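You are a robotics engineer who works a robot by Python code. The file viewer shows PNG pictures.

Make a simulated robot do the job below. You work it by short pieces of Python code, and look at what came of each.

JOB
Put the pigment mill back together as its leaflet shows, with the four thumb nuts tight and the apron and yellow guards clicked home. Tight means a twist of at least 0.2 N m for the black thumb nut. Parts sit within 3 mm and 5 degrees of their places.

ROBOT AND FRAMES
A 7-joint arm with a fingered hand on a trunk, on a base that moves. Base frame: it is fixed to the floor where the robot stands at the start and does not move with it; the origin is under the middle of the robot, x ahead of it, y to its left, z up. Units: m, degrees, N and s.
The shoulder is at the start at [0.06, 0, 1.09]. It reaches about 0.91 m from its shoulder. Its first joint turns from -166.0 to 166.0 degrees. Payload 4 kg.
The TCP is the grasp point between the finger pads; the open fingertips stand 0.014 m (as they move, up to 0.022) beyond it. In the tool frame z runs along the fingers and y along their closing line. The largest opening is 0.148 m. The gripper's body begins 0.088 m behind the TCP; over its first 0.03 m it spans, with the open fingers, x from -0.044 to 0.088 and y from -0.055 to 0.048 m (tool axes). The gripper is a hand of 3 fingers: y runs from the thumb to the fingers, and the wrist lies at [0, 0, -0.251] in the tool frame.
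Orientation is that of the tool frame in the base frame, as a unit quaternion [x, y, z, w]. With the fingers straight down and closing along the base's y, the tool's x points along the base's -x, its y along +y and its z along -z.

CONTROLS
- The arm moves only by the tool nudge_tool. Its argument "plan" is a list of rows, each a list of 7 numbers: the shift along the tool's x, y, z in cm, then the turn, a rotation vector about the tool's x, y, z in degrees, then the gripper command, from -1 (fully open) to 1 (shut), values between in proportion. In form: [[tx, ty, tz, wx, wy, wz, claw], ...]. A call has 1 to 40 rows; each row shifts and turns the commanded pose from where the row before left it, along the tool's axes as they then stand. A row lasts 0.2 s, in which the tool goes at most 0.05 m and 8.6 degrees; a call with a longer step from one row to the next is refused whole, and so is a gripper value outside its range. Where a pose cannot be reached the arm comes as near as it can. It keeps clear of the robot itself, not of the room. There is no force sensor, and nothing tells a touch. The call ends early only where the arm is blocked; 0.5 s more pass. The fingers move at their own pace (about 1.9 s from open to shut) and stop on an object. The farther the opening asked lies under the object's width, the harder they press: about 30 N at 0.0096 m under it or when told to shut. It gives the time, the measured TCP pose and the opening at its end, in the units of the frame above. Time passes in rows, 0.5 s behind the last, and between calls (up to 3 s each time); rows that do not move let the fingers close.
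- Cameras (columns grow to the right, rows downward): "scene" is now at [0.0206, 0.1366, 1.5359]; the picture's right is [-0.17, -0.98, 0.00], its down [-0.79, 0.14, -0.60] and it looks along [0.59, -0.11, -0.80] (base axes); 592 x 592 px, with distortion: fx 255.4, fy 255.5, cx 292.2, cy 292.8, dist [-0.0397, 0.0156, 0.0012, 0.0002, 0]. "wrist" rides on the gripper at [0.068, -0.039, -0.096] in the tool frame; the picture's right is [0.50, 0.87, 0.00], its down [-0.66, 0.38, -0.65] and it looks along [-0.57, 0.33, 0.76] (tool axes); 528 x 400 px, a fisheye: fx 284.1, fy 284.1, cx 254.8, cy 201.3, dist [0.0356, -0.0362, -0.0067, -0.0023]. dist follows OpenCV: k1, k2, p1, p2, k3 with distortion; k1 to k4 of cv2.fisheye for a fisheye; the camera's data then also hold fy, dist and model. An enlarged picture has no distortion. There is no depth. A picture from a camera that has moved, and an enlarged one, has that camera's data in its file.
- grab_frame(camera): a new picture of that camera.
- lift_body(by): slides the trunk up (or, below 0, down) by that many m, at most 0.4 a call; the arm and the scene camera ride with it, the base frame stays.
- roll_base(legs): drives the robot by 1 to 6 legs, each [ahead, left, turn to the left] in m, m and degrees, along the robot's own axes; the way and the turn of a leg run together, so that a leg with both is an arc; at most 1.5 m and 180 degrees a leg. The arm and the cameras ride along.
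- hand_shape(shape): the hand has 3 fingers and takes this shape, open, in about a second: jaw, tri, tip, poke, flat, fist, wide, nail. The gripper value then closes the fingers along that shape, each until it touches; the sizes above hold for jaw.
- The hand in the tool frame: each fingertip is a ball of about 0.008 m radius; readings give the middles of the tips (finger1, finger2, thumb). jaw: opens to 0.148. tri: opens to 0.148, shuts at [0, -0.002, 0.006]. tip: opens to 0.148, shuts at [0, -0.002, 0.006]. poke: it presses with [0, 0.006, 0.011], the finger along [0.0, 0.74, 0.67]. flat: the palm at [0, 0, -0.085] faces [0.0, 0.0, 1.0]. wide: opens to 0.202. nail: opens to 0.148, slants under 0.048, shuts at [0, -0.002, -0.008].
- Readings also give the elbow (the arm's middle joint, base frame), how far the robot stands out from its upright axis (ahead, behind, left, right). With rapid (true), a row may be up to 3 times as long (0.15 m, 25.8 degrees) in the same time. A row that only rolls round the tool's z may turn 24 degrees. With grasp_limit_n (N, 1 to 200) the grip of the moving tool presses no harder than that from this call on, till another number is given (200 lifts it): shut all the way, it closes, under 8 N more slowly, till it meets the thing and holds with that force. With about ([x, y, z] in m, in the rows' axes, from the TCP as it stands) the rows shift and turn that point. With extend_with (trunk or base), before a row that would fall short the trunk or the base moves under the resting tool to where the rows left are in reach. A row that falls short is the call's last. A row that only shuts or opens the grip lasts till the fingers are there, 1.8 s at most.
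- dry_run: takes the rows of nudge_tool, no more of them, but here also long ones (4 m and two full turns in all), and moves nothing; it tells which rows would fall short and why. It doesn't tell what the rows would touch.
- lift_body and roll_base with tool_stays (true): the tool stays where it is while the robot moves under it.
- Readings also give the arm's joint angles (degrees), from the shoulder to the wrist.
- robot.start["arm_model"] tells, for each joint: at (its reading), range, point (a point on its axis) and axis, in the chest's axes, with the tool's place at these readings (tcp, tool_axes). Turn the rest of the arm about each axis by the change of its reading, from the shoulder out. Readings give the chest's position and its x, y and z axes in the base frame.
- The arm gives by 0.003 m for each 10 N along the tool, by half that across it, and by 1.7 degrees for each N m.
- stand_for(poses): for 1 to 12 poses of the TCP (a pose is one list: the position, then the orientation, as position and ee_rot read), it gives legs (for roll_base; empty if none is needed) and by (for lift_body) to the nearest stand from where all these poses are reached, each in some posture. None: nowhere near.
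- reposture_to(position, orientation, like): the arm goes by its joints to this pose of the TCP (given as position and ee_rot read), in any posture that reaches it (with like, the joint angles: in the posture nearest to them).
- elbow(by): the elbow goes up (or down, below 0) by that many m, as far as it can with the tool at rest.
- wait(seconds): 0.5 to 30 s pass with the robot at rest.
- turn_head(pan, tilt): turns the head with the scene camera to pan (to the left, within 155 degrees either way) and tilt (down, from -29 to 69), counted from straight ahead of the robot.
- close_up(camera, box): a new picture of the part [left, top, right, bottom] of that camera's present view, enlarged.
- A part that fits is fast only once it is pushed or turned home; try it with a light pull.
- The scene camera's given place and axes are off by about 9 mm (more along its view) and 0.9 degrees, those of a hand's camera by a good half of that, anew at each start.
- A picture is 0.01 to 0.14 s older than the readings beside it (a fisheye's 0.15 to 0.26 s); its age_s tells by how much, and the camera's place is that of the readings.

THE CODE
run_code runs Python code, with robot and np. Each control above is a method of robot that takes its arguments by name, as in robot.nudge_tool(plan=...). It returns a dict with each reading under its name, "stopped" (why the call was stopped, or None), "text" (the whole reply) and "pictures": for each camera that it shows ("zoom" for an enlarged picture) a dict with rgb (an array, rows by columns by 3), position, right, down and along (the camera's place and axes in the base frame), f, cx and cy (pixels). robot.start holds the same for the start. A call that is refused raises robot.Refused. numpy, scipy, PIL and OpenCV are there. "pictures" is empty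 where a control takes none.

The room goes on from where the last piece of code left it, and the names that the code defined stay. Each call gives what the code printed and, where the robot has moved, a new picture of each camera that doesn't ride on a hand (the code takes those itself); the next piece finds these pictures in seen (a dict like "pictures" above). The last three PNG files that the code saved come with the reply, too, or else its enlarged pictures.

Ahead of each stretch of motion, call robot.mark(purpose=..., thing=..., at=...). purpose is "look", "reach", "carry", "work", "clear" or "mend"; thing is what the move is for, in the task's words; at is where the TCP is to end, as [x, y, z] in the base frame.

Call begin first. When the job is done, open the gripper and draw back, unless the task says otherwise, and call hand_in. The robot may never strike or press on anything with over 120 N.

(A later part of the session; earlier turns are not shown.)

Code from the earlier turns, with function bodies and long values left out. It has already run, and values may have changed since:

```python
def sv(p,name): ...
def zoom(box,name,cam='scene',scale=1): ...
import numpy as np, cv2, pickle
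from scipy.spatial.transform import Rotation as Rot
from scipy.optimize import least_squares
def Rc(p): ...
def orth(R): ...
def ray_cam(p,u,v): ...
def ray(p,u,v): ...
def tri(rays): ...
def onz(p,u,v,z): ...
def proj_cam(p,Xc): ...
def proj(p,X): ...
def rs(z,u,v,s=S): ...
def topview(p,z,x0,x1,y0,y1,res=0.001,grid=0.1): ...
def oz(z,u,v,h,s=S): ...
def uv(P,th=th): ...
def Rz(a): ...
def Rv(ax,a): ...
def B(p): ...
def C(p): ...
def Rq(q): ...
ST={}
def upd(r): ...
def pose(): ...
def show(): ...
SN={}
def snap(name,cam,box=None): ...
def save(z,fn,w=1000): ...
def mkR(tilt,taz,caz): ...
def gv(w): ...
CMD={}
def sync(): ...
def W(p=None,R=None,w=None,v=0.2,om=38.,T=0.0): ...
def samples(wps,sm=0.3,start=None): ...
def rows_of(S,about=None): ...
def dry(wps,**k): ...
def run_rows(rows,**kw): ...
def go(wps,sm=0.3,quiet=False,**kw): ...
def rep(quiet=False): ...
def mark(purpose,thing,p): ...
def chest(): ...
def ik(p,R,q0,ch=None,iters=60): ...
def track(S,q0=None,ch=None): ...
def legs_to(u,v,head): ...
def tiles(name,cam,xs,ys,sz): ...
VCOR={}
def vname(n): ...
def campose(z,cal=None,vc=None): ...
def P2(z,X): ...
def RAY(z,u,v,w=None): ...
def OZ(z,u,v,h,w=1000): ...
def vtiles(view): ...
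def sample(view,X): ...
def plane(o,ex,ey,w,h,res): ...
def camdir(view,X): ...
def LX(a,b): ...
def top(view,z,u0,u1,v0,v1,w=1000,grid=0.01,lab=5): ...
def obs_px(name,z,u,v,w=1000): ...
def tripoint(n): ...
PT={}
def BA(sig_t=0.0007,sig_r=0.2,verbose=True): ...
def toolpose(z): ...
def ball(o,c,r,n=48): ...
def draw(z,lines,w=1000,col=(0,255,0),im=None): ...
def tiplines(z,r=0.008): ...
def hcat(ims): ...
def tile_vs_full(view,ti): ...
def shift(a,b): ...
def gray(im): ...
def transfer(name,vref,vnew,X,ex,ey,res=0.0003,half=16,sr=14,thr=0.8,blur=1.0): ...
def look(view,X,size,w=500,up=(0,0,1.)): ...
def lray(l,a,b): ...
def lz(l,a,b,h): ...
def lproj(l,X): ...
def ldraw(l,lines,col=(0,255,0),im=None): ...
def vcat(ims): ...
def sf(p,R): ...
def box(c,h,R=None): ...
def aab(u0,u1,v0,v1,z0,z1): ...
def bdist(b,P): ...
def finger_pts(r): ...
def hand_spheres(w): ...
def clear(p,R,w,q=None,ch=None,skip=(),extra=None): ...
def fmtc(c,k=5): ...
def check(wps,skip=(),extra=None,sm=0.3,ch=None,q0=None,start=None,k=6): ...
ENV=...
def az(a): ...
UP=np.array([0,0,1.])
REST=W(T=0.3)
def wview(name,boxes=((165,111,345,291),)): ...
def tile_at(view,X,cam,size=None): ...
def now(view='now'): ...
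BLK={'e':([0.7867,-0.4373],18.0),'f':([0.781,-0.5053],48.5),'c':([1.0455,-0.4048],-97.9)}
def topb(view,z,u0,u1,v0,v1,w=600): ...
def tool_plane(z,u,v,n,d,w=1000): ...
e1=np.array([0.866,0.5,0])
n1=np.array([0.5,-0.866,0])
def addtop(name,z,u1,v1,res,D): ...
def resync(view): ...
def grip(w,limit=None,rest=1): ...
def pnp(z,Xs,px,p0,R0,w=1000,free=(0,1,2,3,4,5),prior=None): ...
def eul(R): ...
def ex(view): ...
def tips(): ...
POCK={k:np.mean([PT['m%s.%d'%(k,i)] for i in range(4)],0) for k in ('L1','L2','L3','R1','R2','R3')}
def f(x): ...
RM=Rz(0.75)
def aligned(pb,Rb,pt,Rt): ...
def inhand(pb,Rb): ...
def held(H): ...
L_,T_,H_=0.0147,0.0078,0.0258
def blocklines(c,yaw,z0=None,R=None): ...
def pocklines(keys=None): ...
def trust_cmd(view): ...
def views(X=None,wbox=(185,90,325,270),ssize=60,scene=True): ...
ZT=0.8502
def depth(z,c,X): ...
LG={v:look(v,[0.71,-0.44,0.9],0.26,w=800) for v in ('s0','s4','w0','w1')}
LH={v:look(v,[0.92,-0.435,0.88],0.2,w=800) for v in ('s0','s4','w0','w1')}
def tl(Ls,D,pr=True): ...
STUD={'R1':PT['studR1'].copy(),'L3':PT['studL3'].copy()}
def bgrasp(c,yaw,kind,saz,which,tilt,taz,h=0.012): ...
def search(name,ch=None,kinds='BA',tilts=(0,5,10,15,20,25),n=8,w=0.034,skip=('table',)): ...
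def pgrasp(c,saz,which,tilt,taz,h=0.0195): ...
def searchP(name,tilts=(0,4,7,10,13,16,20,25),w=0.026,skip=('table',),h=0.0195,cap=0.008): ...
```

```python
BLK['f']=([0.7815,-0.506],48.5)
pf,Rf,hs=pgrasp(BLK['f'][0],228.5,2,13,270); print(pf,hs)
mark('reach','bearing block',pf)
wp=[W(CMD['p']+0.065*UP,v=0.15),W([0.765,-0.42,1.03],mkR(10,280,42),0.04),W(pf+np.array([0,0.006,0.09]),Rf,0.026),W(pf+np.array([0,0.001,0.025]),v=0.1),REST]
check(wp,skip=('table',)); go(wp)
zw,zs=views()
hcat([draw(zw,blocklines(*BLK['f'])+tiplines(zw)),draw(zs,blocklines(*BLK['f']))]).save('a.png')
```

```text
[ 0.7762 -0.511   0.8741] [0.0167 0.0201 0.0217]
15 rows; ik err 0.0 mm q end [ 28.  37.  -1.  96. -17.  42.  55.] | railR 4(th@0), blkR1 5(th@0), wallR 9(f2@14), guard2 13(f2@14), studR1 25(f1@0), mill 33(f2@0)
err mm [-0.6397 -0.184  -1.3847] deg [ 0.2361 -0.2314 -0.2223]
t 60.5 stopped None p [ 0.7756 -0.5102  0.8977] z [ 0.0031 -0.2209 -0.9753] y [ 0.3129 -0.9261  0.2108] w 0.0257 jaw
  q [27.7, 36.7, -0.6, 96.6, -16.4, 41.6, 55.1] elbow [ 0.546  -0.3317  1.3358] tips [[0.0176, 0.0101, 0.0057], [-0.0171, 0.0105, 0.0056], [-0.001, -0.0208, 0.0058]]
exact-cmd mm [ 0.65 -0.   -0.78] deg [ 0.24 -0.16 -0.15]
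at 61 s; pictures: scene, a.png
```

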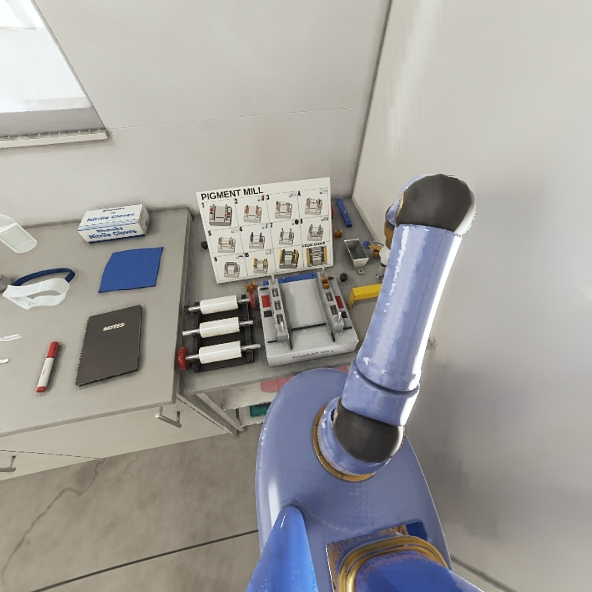

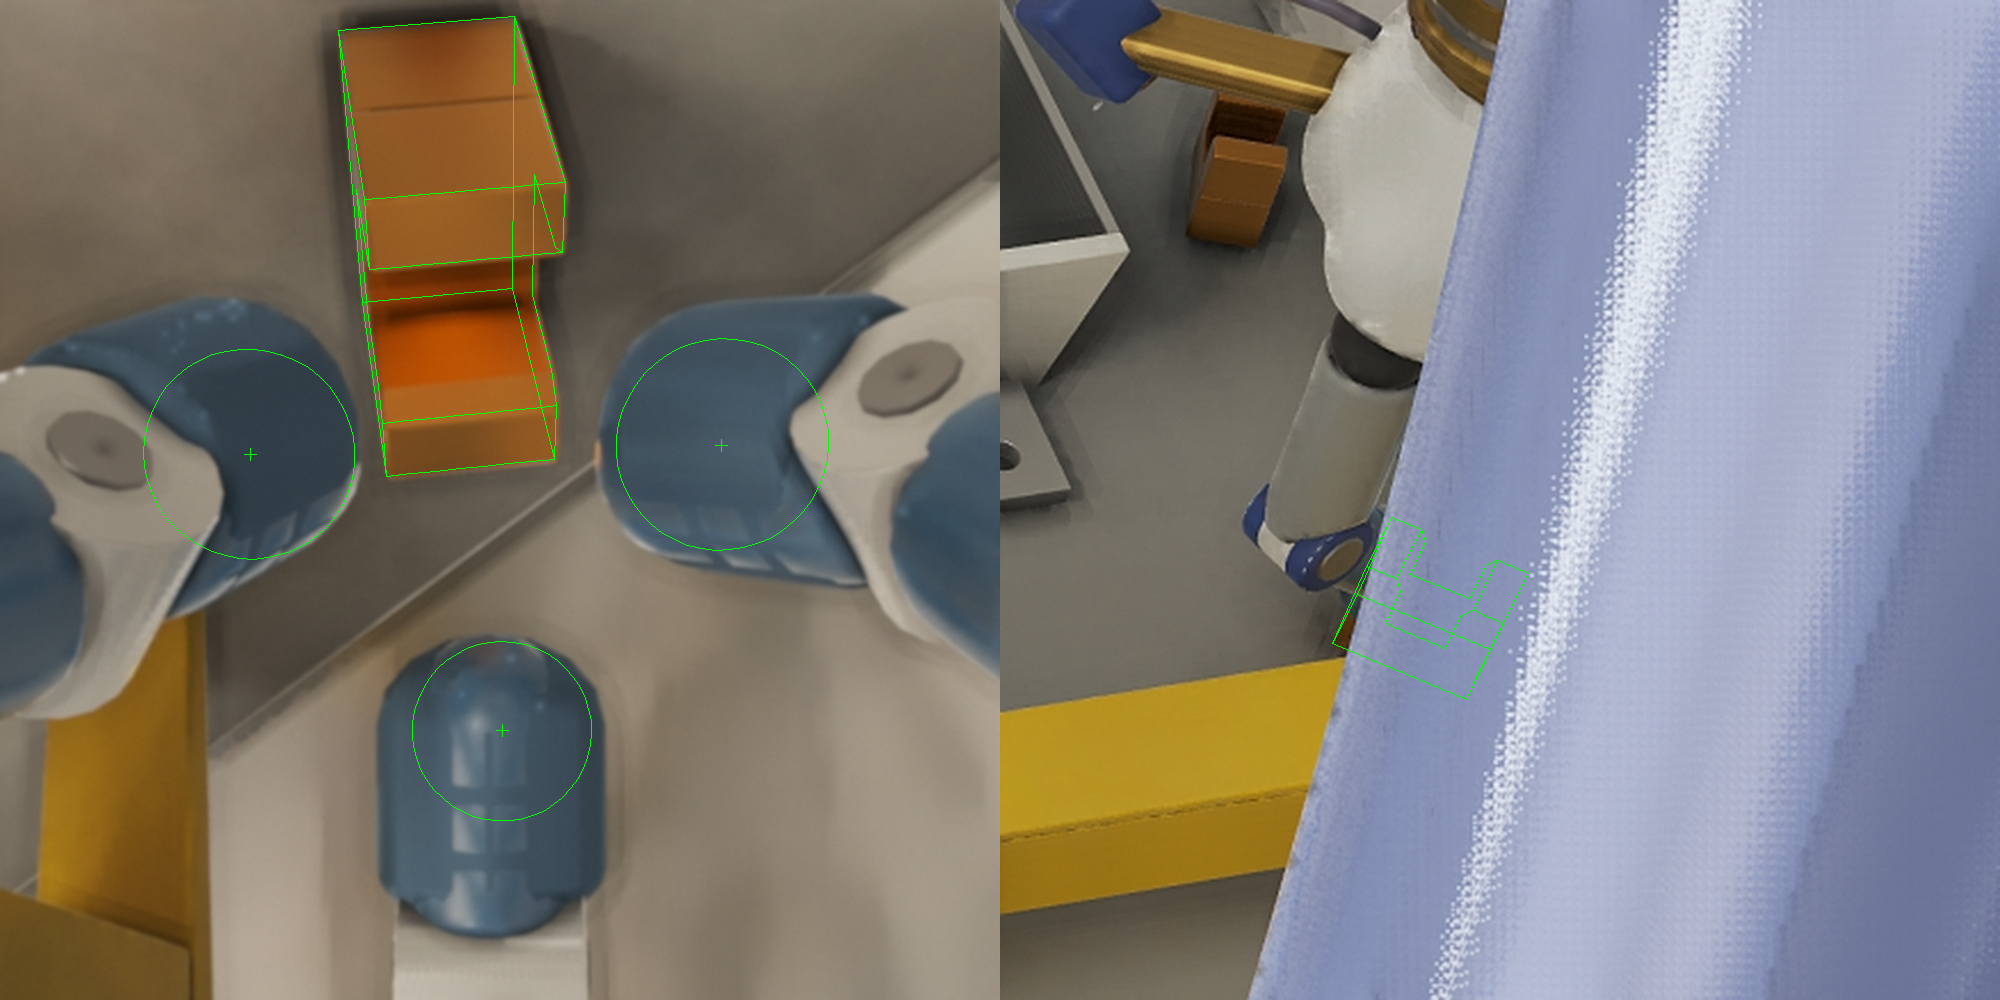

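```python
go([W(pf+0.0004*az(-41.5),v=0.06)],quiet=True); grip(0,9)
zw,zs=views(scene=False)
hcat([draw(zw,blocklines(*BLK['f'])+tiplines(zw)),draw(zw,[])]).save('a.png'); print(ST['fingertips'])
```

```text
err mm [ 0.2532 -0.08   -1.1847] deg [ 0.2361 -0.2314 -0.2223]
t 63.0 width 0.014 r [0.0127 0.013  0.0152] z [0.006  0.0066 0.0054] None
exact-cmd mm [-0.69  0.94 -0.36] deg [ 0.22 -0.27 -0.11]
[[0.0105, 0.0071, 0.006], [-0.0111, 0.0067, 0.0066], [0.0002, -0.0152, 0.0054]]
at 63 s; pictures: scene, a.png
```

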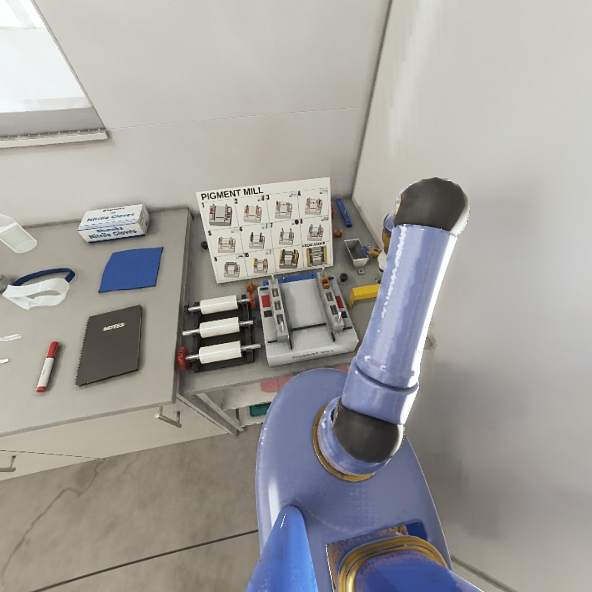

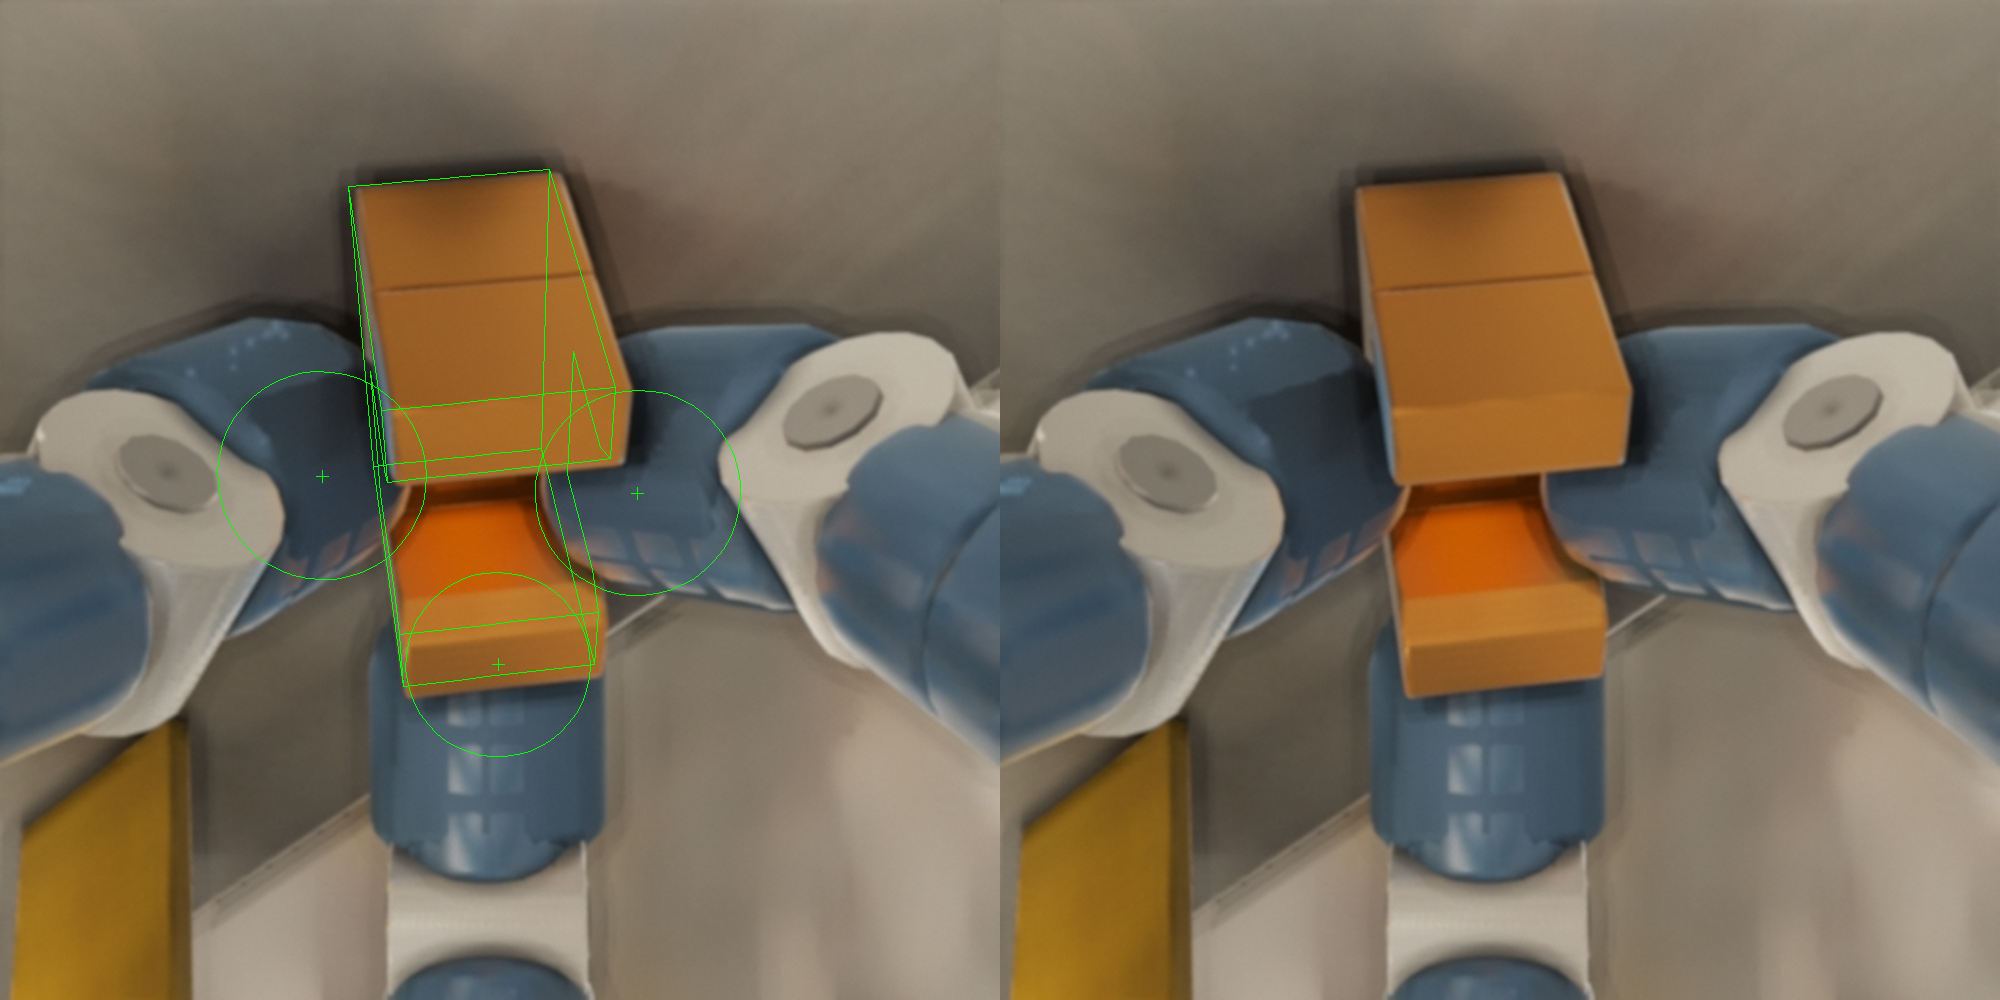

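```python
s=r'''
def held_spheres(H,kind='block'):
    pts=[(x,0,z) for x in(-0.007,0.007) for z in(0.008,0.018)]
    return np.array([np.r_[H[0]+H[1]@np.array(q),0.009] for q in pts])
def tool_for(H,pt,Rt):
    R=Rt@H[1].T; return pt-R@H[0],R
def midR(Ra,Rb,s=0.5): return Ra@Rot.from_rotvec(s*Rot.from_matrix(Ra.T@Rb).as_rotvec()).as_matrix()
def blockview(Hh,**k):
    zw,zs=views(**k); pb,Rb=held(Hh); L=blocklines(pb,0,R=Rb)+pocklines()
    hcat([draw(z,L) for z in (zw,zs) if z is not None]).save('a.png'); hcat([draw(z,[]) for z in (zw,zs) if z is not None]).save('b.png'); return zw,zs
'''
open('lib.py','a').write(s); exec(s)
pb,Rb=pnp(zw,[(L_,T_,0),(L_,-T_,0),(L_,T_,H_),(L_,-T_,H_),(.0082,T_,H_),(.0082,-T_,H_),(-L_,T_,H_),(-L_,-T_,H_)],[(357,187),(562,173),(392,409),(631,389),(394,484),(624,463),(406,697),(602,676)],np.r_[BLK['f'][0],ZT],Rz(48.5),prior=[0.003,0.003,0.0005,0.1,0.1,0.1])
print(pb,eul(Rb)); Hh=inhand(pb,Rb)
p,R=tool_for(Hh,POCK['R2']+0.005*UP,RM)
mark('carry','bearing block',p-0.016*UP)
wp=[W(CMD['p']+np.array([0,0.003,0.04]),v=0.1),W(CMD['p']+np.array([0,0.02,0.12]),v=0.18),W([0.72,-0.37,1.04],midR(CMD['R'],R,0.7),v=0.18),W(p+0.045*UP,R,v=0.15),W(p,v=0.08),REST]
check(wp,skip=('table',),extra=held_spheres(Hh)); go(wp); zw,zs=blockview(Hh)
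```

```text
pnp res mm [0.06 0.04 0.02 0.04 0.12 0.08 0.08 0.08]
[ 0.7823 -0.5057  0.852 ] [-0.09  1.12 47.46]
19 rows; ik err 0.0 mm q end [  2.  12.   1. 119. -11.  58. 124.] | railR 4(held@18), guard2 12(f2@1), wallR 13(f2@0), blkR1 14(held@17), studR3 31(f2@18), mill 41(held@18)
err mm [-0.7468  1.3441  0.758 ] deg [ 0.0518 -0.1636  0.1461]
t 66.9 stopped None p [ 0.6796 -0.2629  0.9844] z [-0.1415 -0.152  -0.9782] y [-0.4574 -0.8663  0.2008] w 0.0141 jaw
  q [0.1, 11.6, -0.5, 119.1, -10.3, 57.9, 123.5] elbow [ 0.4441 -0.2226  1.4113] tips [[0.0105, 0.0071, 0.006], [-0.0102, 0.0063, 0.0051], [-0.0003, -0.0138, 0.0036]]
exact-cmd mm [0.35 1.33 0.08] deg [ 0.15 -0.18  0.2 ]
at 67 s; pictures: scene, a.png, b.png
```

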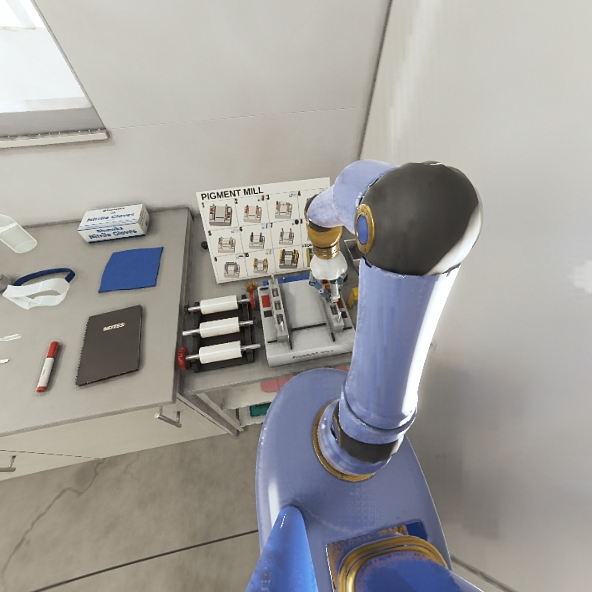

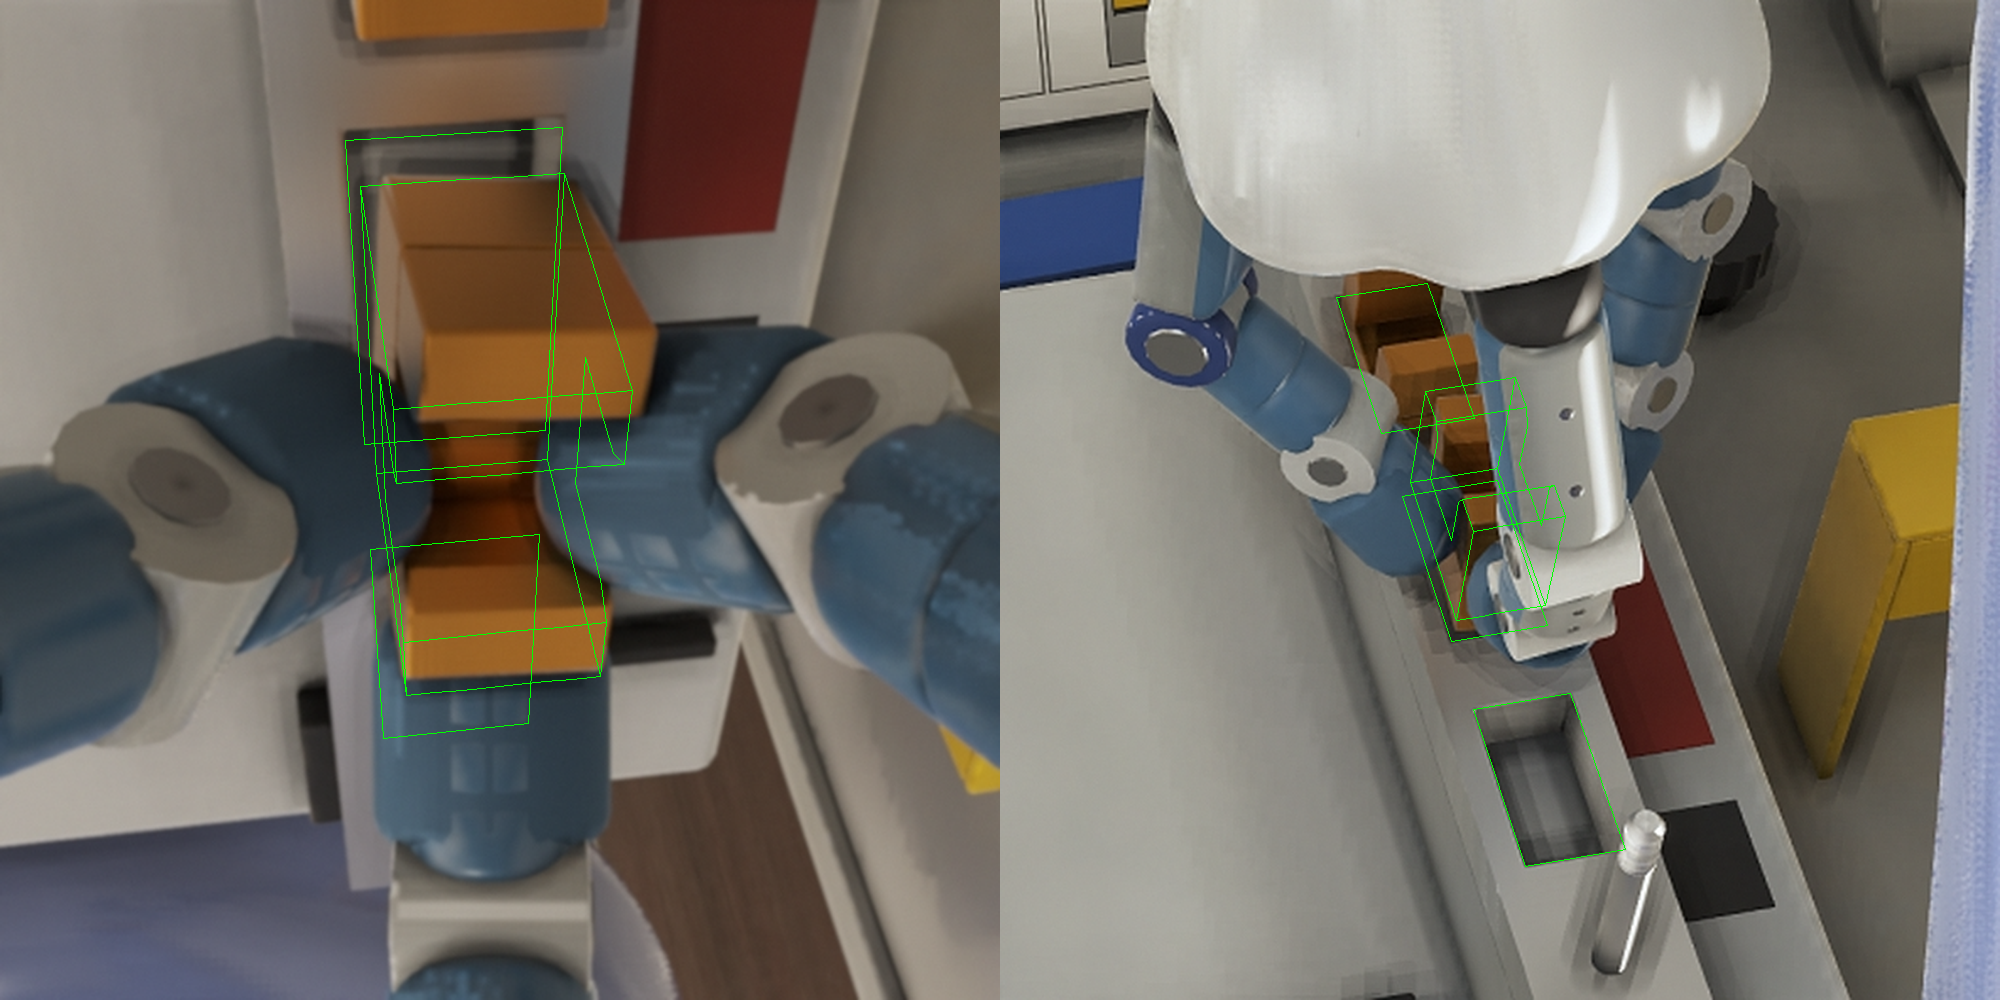

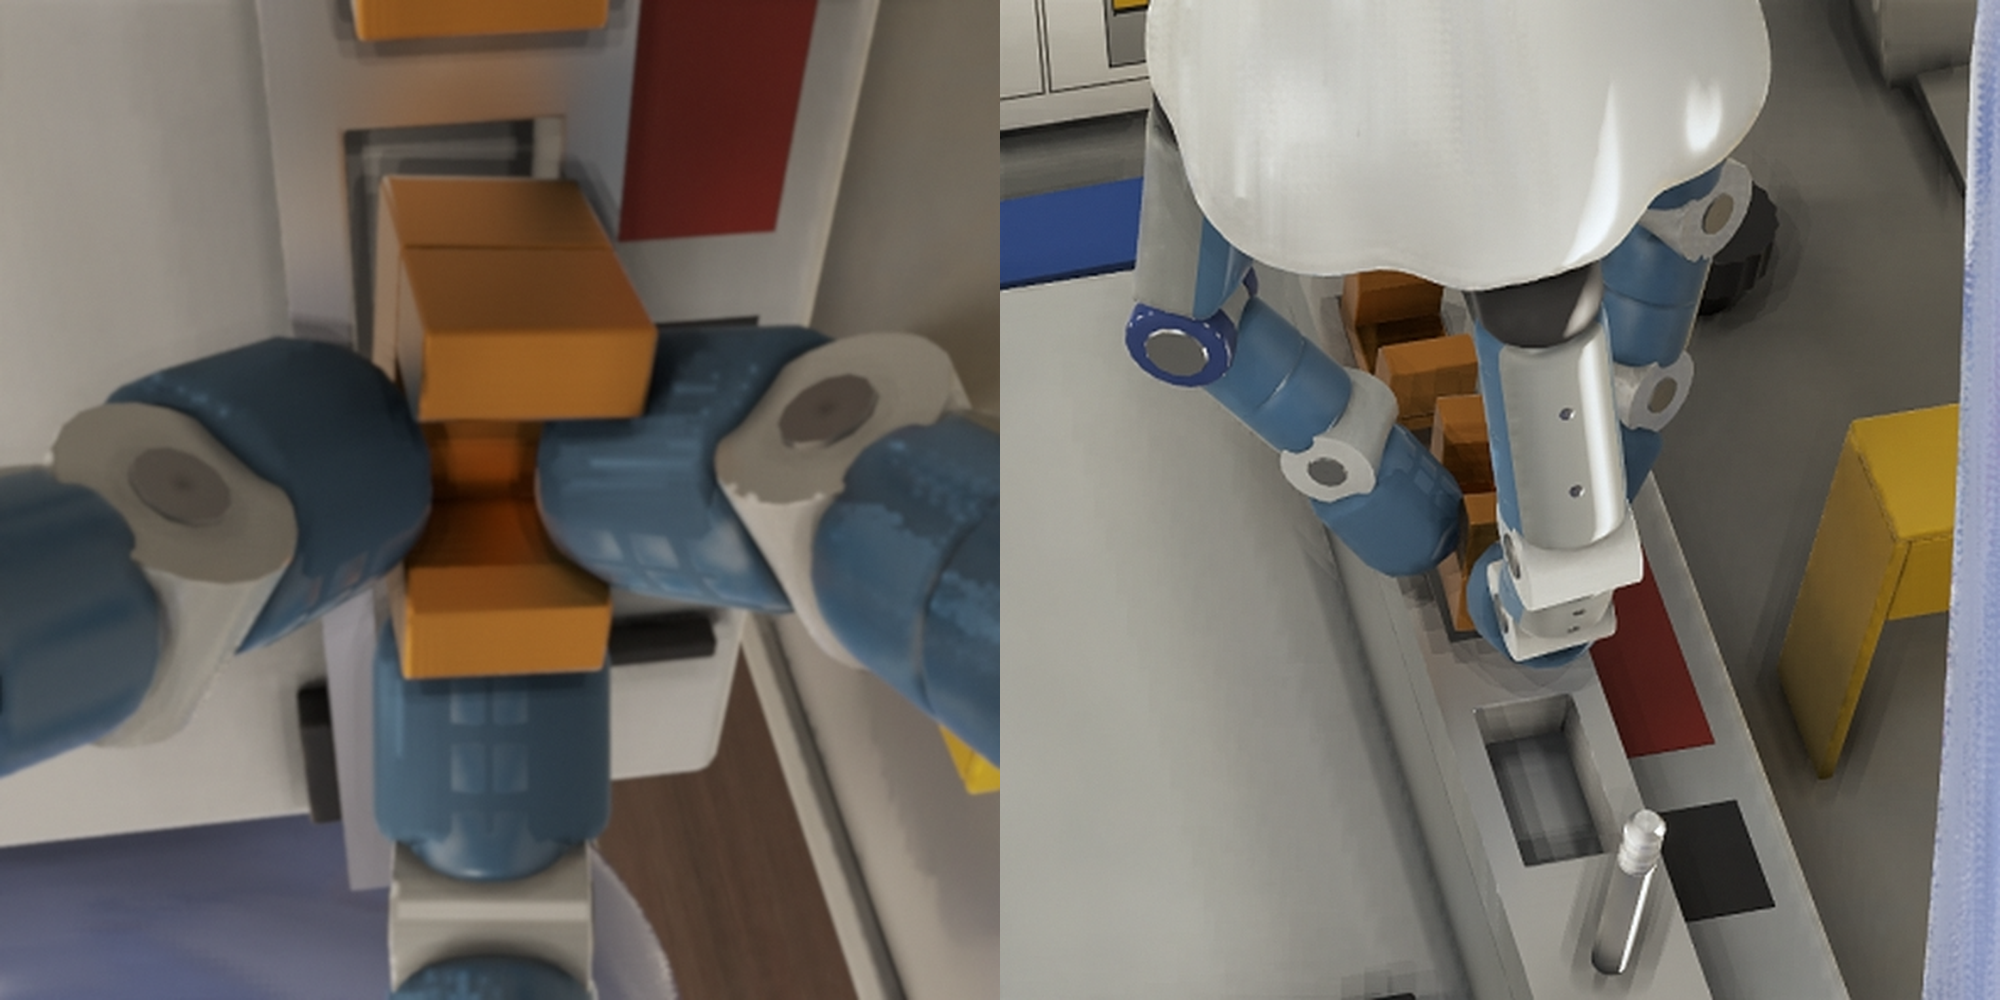

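```python
s=r'''
def locate(z,L,w=1000,st=0.001,sr=0.1):
    """correct a view's place with known points: L = [(point or name, (u,v))]"""
    v=vname(z['name']); v0=VCOR.get(v,np.zeros(6)).copy(); s=w/z['rgb'].shape[1]
    X=np.array([PT[a] if isinstance(a,str) else a for a,_ in L]); D=np.array([ray_cam(z,(q[0]+.5)/s-.5,(q[1]+.5)/s-.5) for _,q in L])
    def f(x):
        o,R=campose(z,None,v0+x); d=D@R.T; e=X-o
        return np.r_[((e-d*(e*d).sum(1)[:,None])/0.0002).ravel(),x[:3]/st,x[3:]/np.radians(sr)]
    r=least_squares(f,np.zeros(6),x_scale=0.001); VCOR[v]=v0+r.x
    print('locate shift mm',(1000*r.x[:3]).round(2),'deg',np.degrees(r.x[3:]).round(2),'res',(0.2*np.linalg.norm(r.fun[:3*len(L)].reshape(-1,3),axis=1)).round(2))
def pcorner(k,i): return POCK[k]+RM@(np.array([(1,1,0),(1,-1,0),(-1,1,0),(-1,-1,0)][i])*np.array([0.0156,0.0085,0]))
'''
open('lib.py','a').write(s); exec(s)
locate(zw,[(pcorner('R2',0),(343,131)),(pcorner('R2',1),(565,117)),('mredR.2',(620,241)),('mredR.3',(776,230)),('mblkR.1',(758,316)),('mrR.2',(352,890))])
pb,Rb=pnp([zw]*8+[zs]*3,[(L_,T_,0),(L_,-T_,0),(L_,T_,H_),(L_,-T_,H_),(.0082,T_,H_),(.0082,-T_,H_),(-L_,T_,H_),(-L_,-T_,H_),(L_,T_,H_),(-L_,T_,0),(-L_,T_,H_)],[(384,176),(577,181),(427,333),(656,325),(419,420),(640,416),(410,679),(601,670),(435,398),(455,630),(472,525)],*held(Hh))
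print(pb-POCK['R2'],eul(Rb)); Hh=inhand(pb,Rb)
L=blocklines(pb,0,R=Rb)+pocklines(); hcat([draw(z,L) for z in (zw,zs)]).save('a.png')
p,R=tool_for(Hh,POCK['R2']+0.003*UP,RM); print(p,R[:,2],fmtc(clear(p-0.014*UP,R,0.01,skip=('table',))),'|',fmtc(clear(p-0.014*UP,R,0.026,skip=('table',))))
```

```text
locate shift mm [-1.14  0.61 -0.05] deg [0.28 0.15 0.01] res [0.95 0.7  4.74 1.12 1.35 0.71]
pnp res mm [0.12 0.21 0.13 0.48 0.23 0.31 0.17 0.42 0.56 0.18 0.66]
[-0.0035 -0.0001  0.0032] [ 0.94  9.54 -3.9 ]
[ 0.68   -0.2642  0.9823] [ 0.0322 -0.1777 -0.9836] railR -4(th), studR3 11(f2), blkR1 18(f1), mill 32(th), studR1 56(cam) | railR -3(th), studR3 7(f2), blkR1 18(f1), mill 31(th), studR1 56(cam)
at 67 s; pictures: a.png
```

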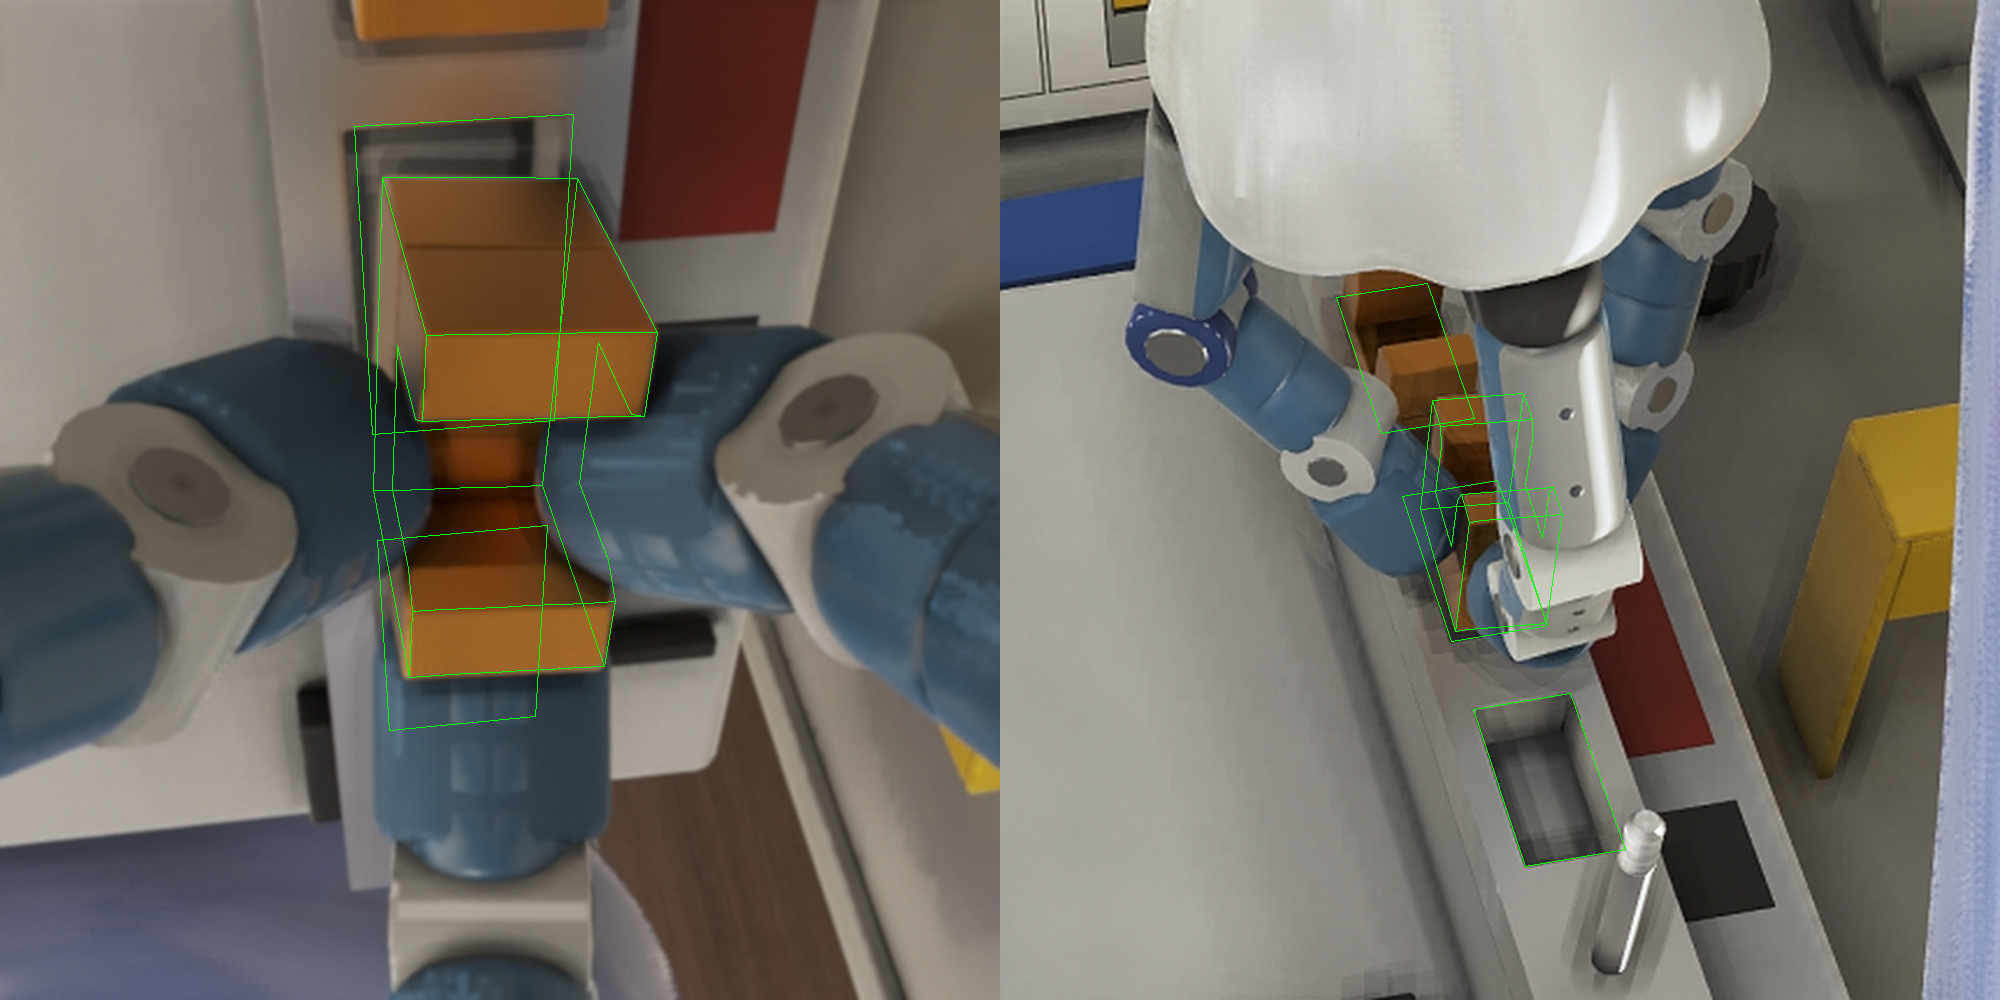

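```python
trust_cmd(vname(zw['name']))
locate(zw,[(pcorner('R2',0),(343,131)),(pcorner('R2',1),(565,117)),('mredR.3',(776,230)),('mblkR.1',(758,316)),('mrR.2',(352,890))])
pb,Rb=pnp([zw]*8+[zs]*3,[(L_,T_,0),(L_,-T_,0),(L_,T_,H_),(L_,-T_,H_),(.0082,T_,H_),(.0082,-T_,H_),(-L_,T_,H_),(-L_,-T_,H_),(L_,T_,H_),(-L_,T_,0),(-L_,T_,H_)],[(384,176),(577,181),(427,333),(656,325),(419,420),(640,416),(410,679),(601,670),(435,398),(455,630),(472,525)],*held(Hh))
print(pb-POCK['R2'],eul(Rb)); Hh=inhand(pb,Rb)
p,R=tool_for(Hh,POCK['R2']+0.003*UP,RM)
go([W(p+0.001*UP,R,om=20),W(p,v=0.02),REST],quiet=True); tips(); zw,zs=blockview(Hh)
```

```text
locate shift mm [-0.63  0.04  0.59] deg [-0.04  0.06 -0.01] res [0.19 0.23 0.18 0.19 0.02]
pnp res mm [0.2  0.2  0.14 0.54 0.14 0.1  0.46 0.42 0.36 0.39 0.58]
[-0.0034 -0.0007  0.0032] [ 0.7   9.35 -4.38]
err mm [-0.3643 -0.0826 -1.5678] deg [ 0.0744 -0.1344 -0.1368]
w 0.0131 r [0.0137 0.012  0.0143] z [0.0057 0.0056 0.005 ]
exact-cmd mm [-1.22  0.53 -0.51] deg [ 0.07 -0.09 -0.24]
at 69 s; pictures: scene, a.png, b.png
```

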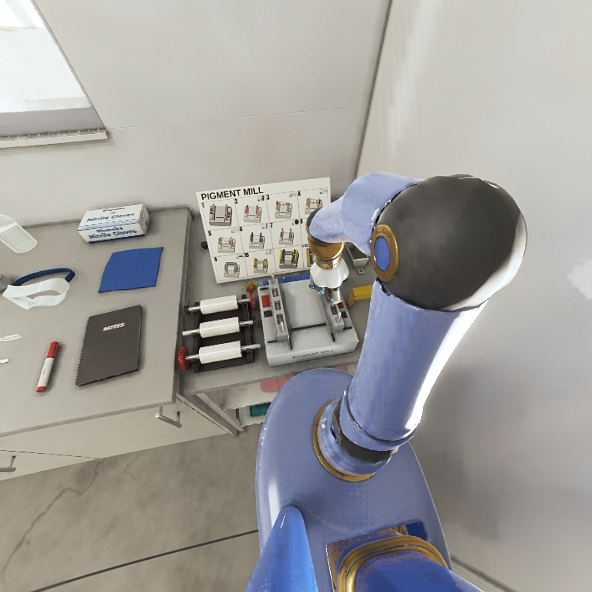

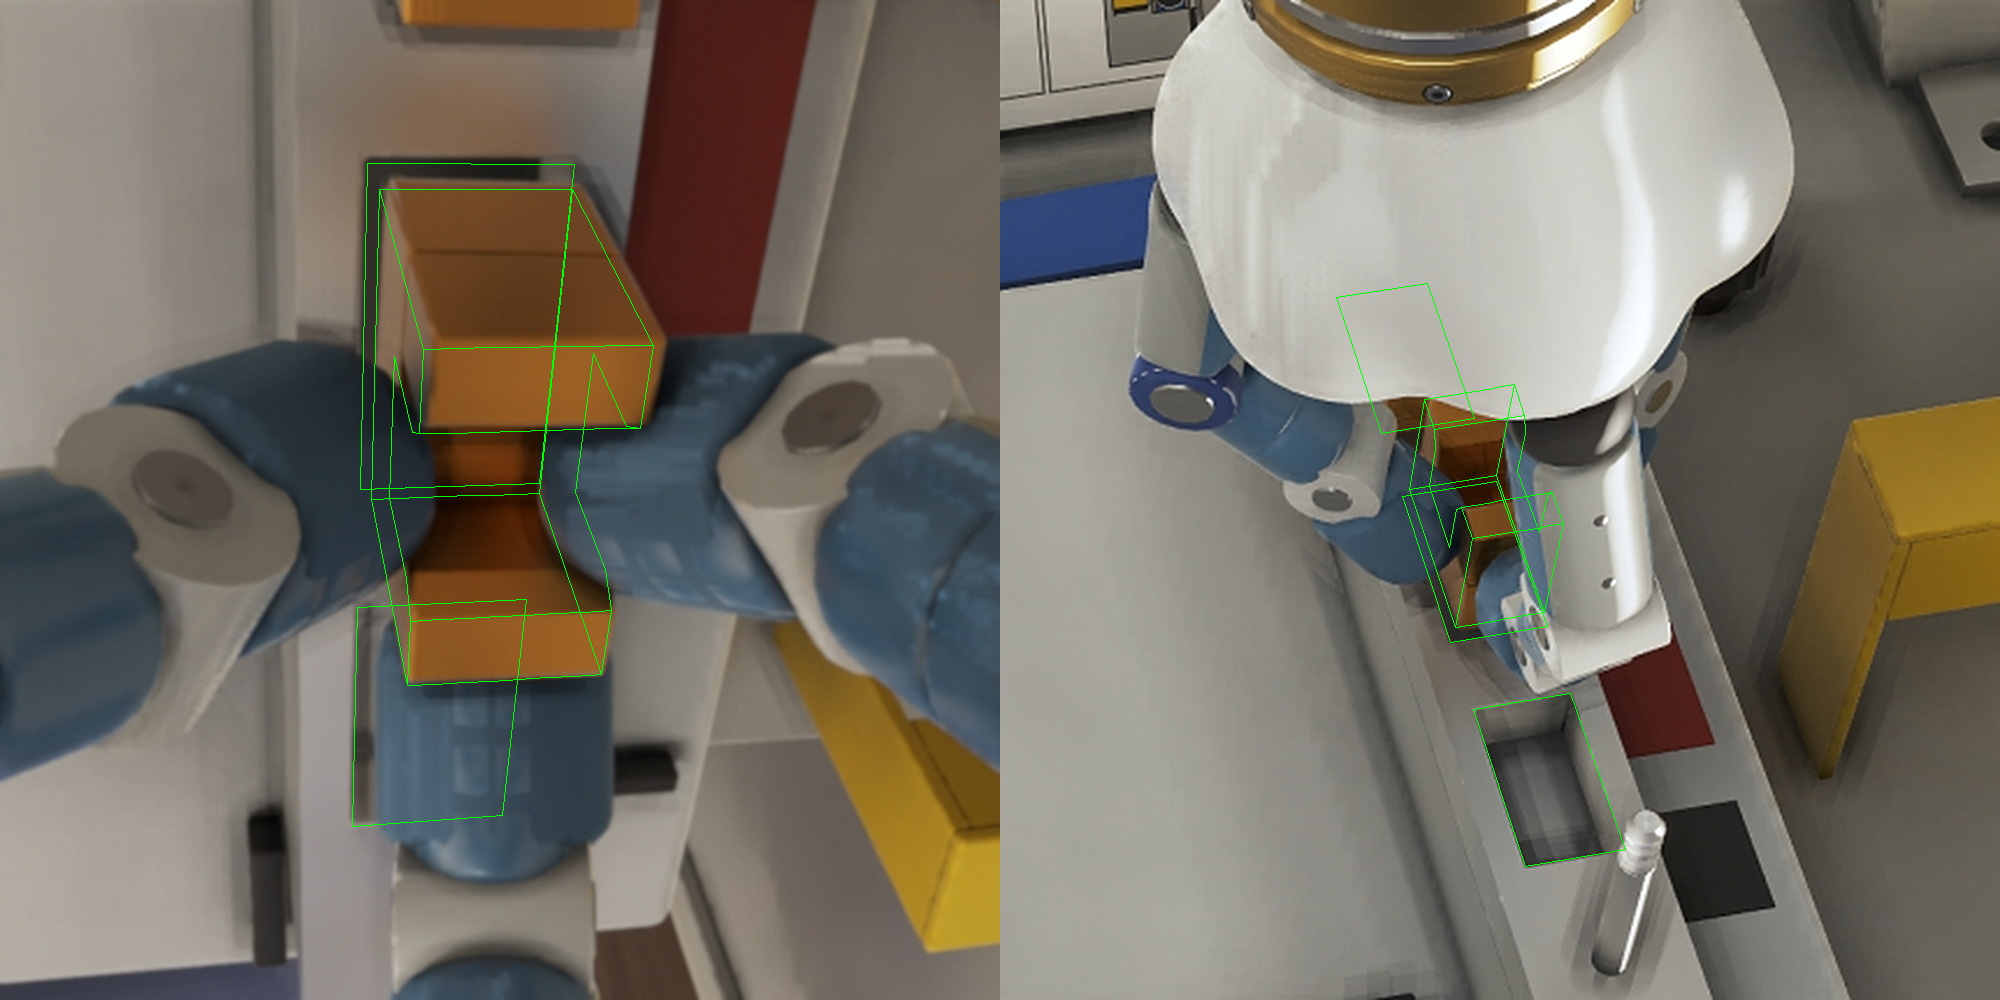

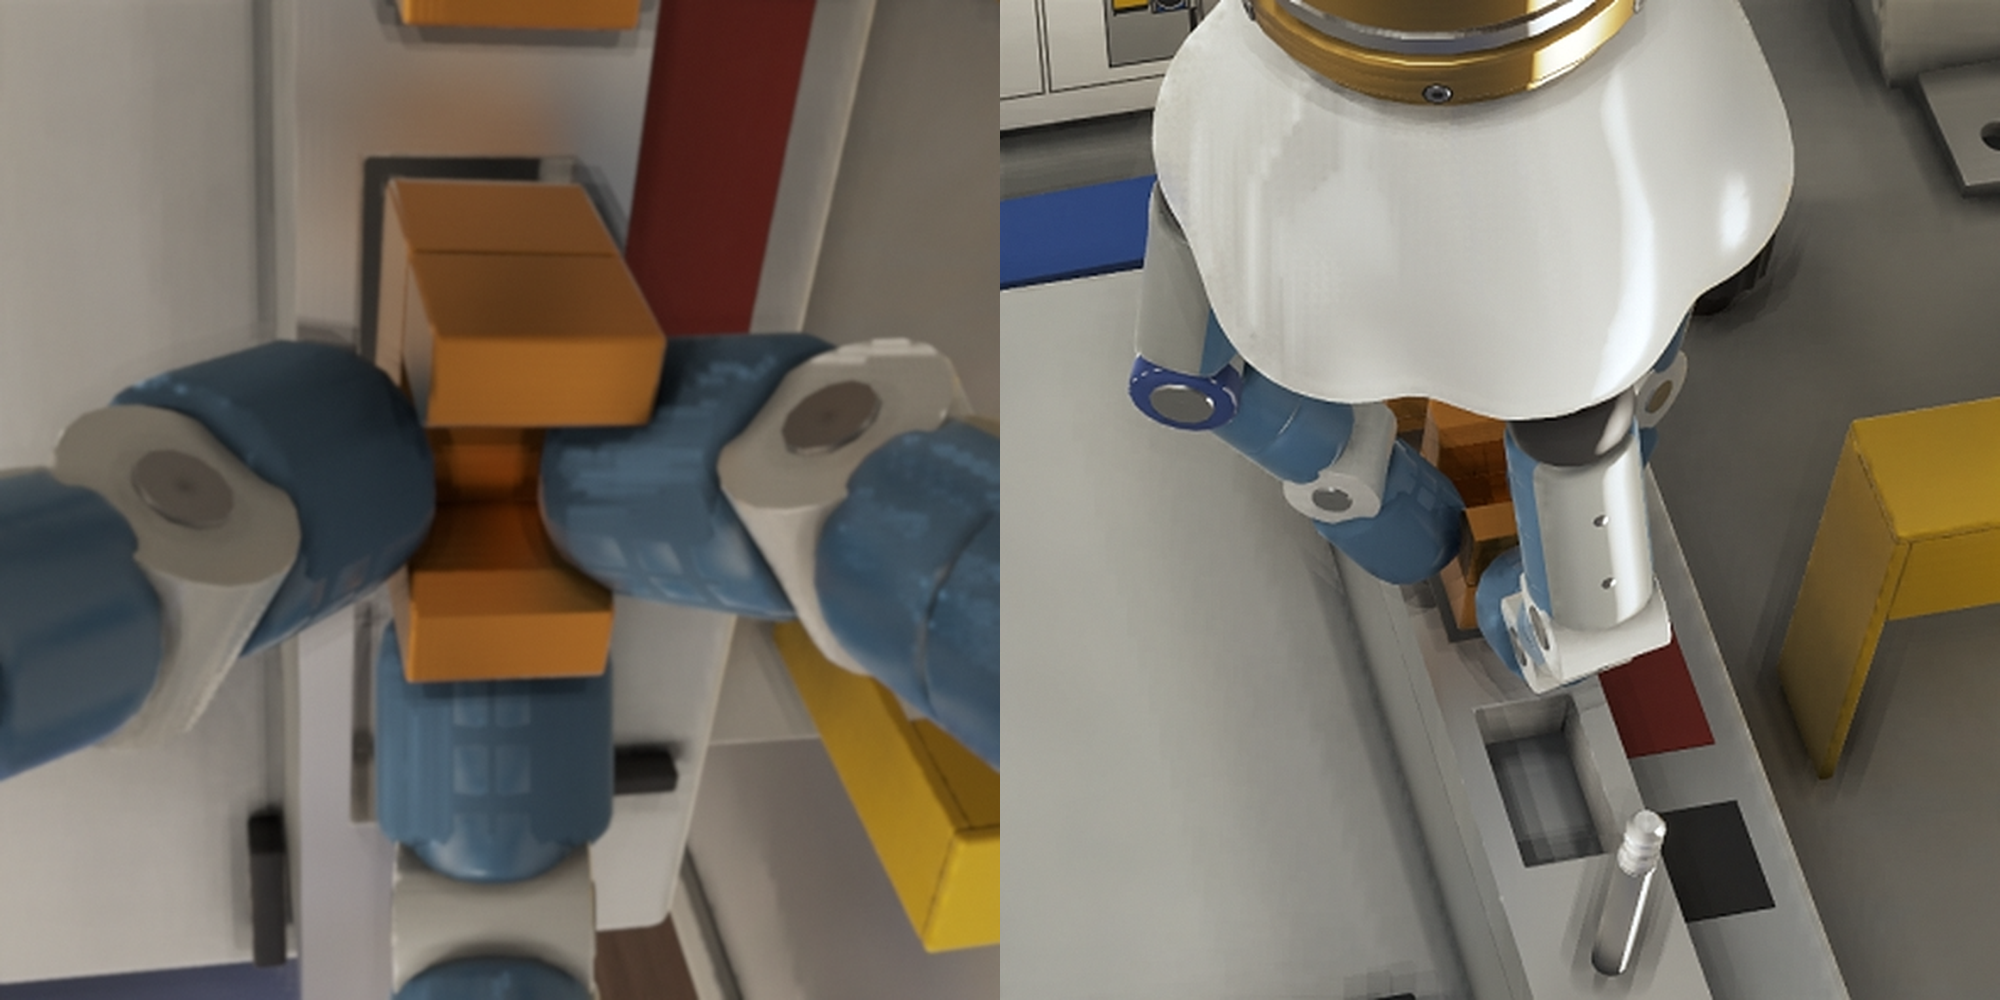

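```python
locate(zw,[(pcorner('R2',0),(364,157)),(pcorner('R2',1),(574,158)),(pcorner('R3',2),(351,822)),('mrR.3',(668,922))][:3])
pb,Rb=pnp([zw]*8+[zs]*3,[(L_,T_,0),(L_,-T_,0),(L_,T_,H_),(L_,-T_,H_),(.0082,T_,H_),(.0082,-T_,H_),(-L_,T_,H_),(-L_,-T_,H_),(.0082,T_,H_),(-L_,T_,0),(-L_,T_,H_)],[(389,179),(583,185),(437,339),(666,337),(427,427),(648,424),(411,682),(605,674),(440,427),(458,628),(475,541)],*held(Hh))
print(pb-POCK['R2'],eul(Rb)); Hh=inhand(pb,Rb)
p,R=tool_for(Hh,POCK['R2']+0.002*UP,RM)
go([W(p,R,T=0.3),W(T=0.2),W(p-0.009*UP,v=0.025),REST],quiet=True); tips(); zw,zs=blockview(Hh)
```

```text
locate shift mm [-0.45 -0.18  0.18] deg [0.   0.01 0.01] res [0.08 0.1  0.04]
pnp res mm [0.23 0.08 0.16 0.3  0.17 0.07 0.25 0.3  0.33 0.17 0.37]
[-0.0001 -0.0007  0.0029] [-0.   -0.16 -0.22]
err mm [0.089  1.0584 5.014 ] deg [-0.3307 -0.666   0.0718]
w 0.0135 r [0.0136 0.012  0.0143] z [0.0051 0.0056 0.005 ]
exact-cmd mm [0.2  1.75 5.64] deg [-0.19 -0.51  0.21]
at 70 s; pictures: scene, a.png, b.png
```

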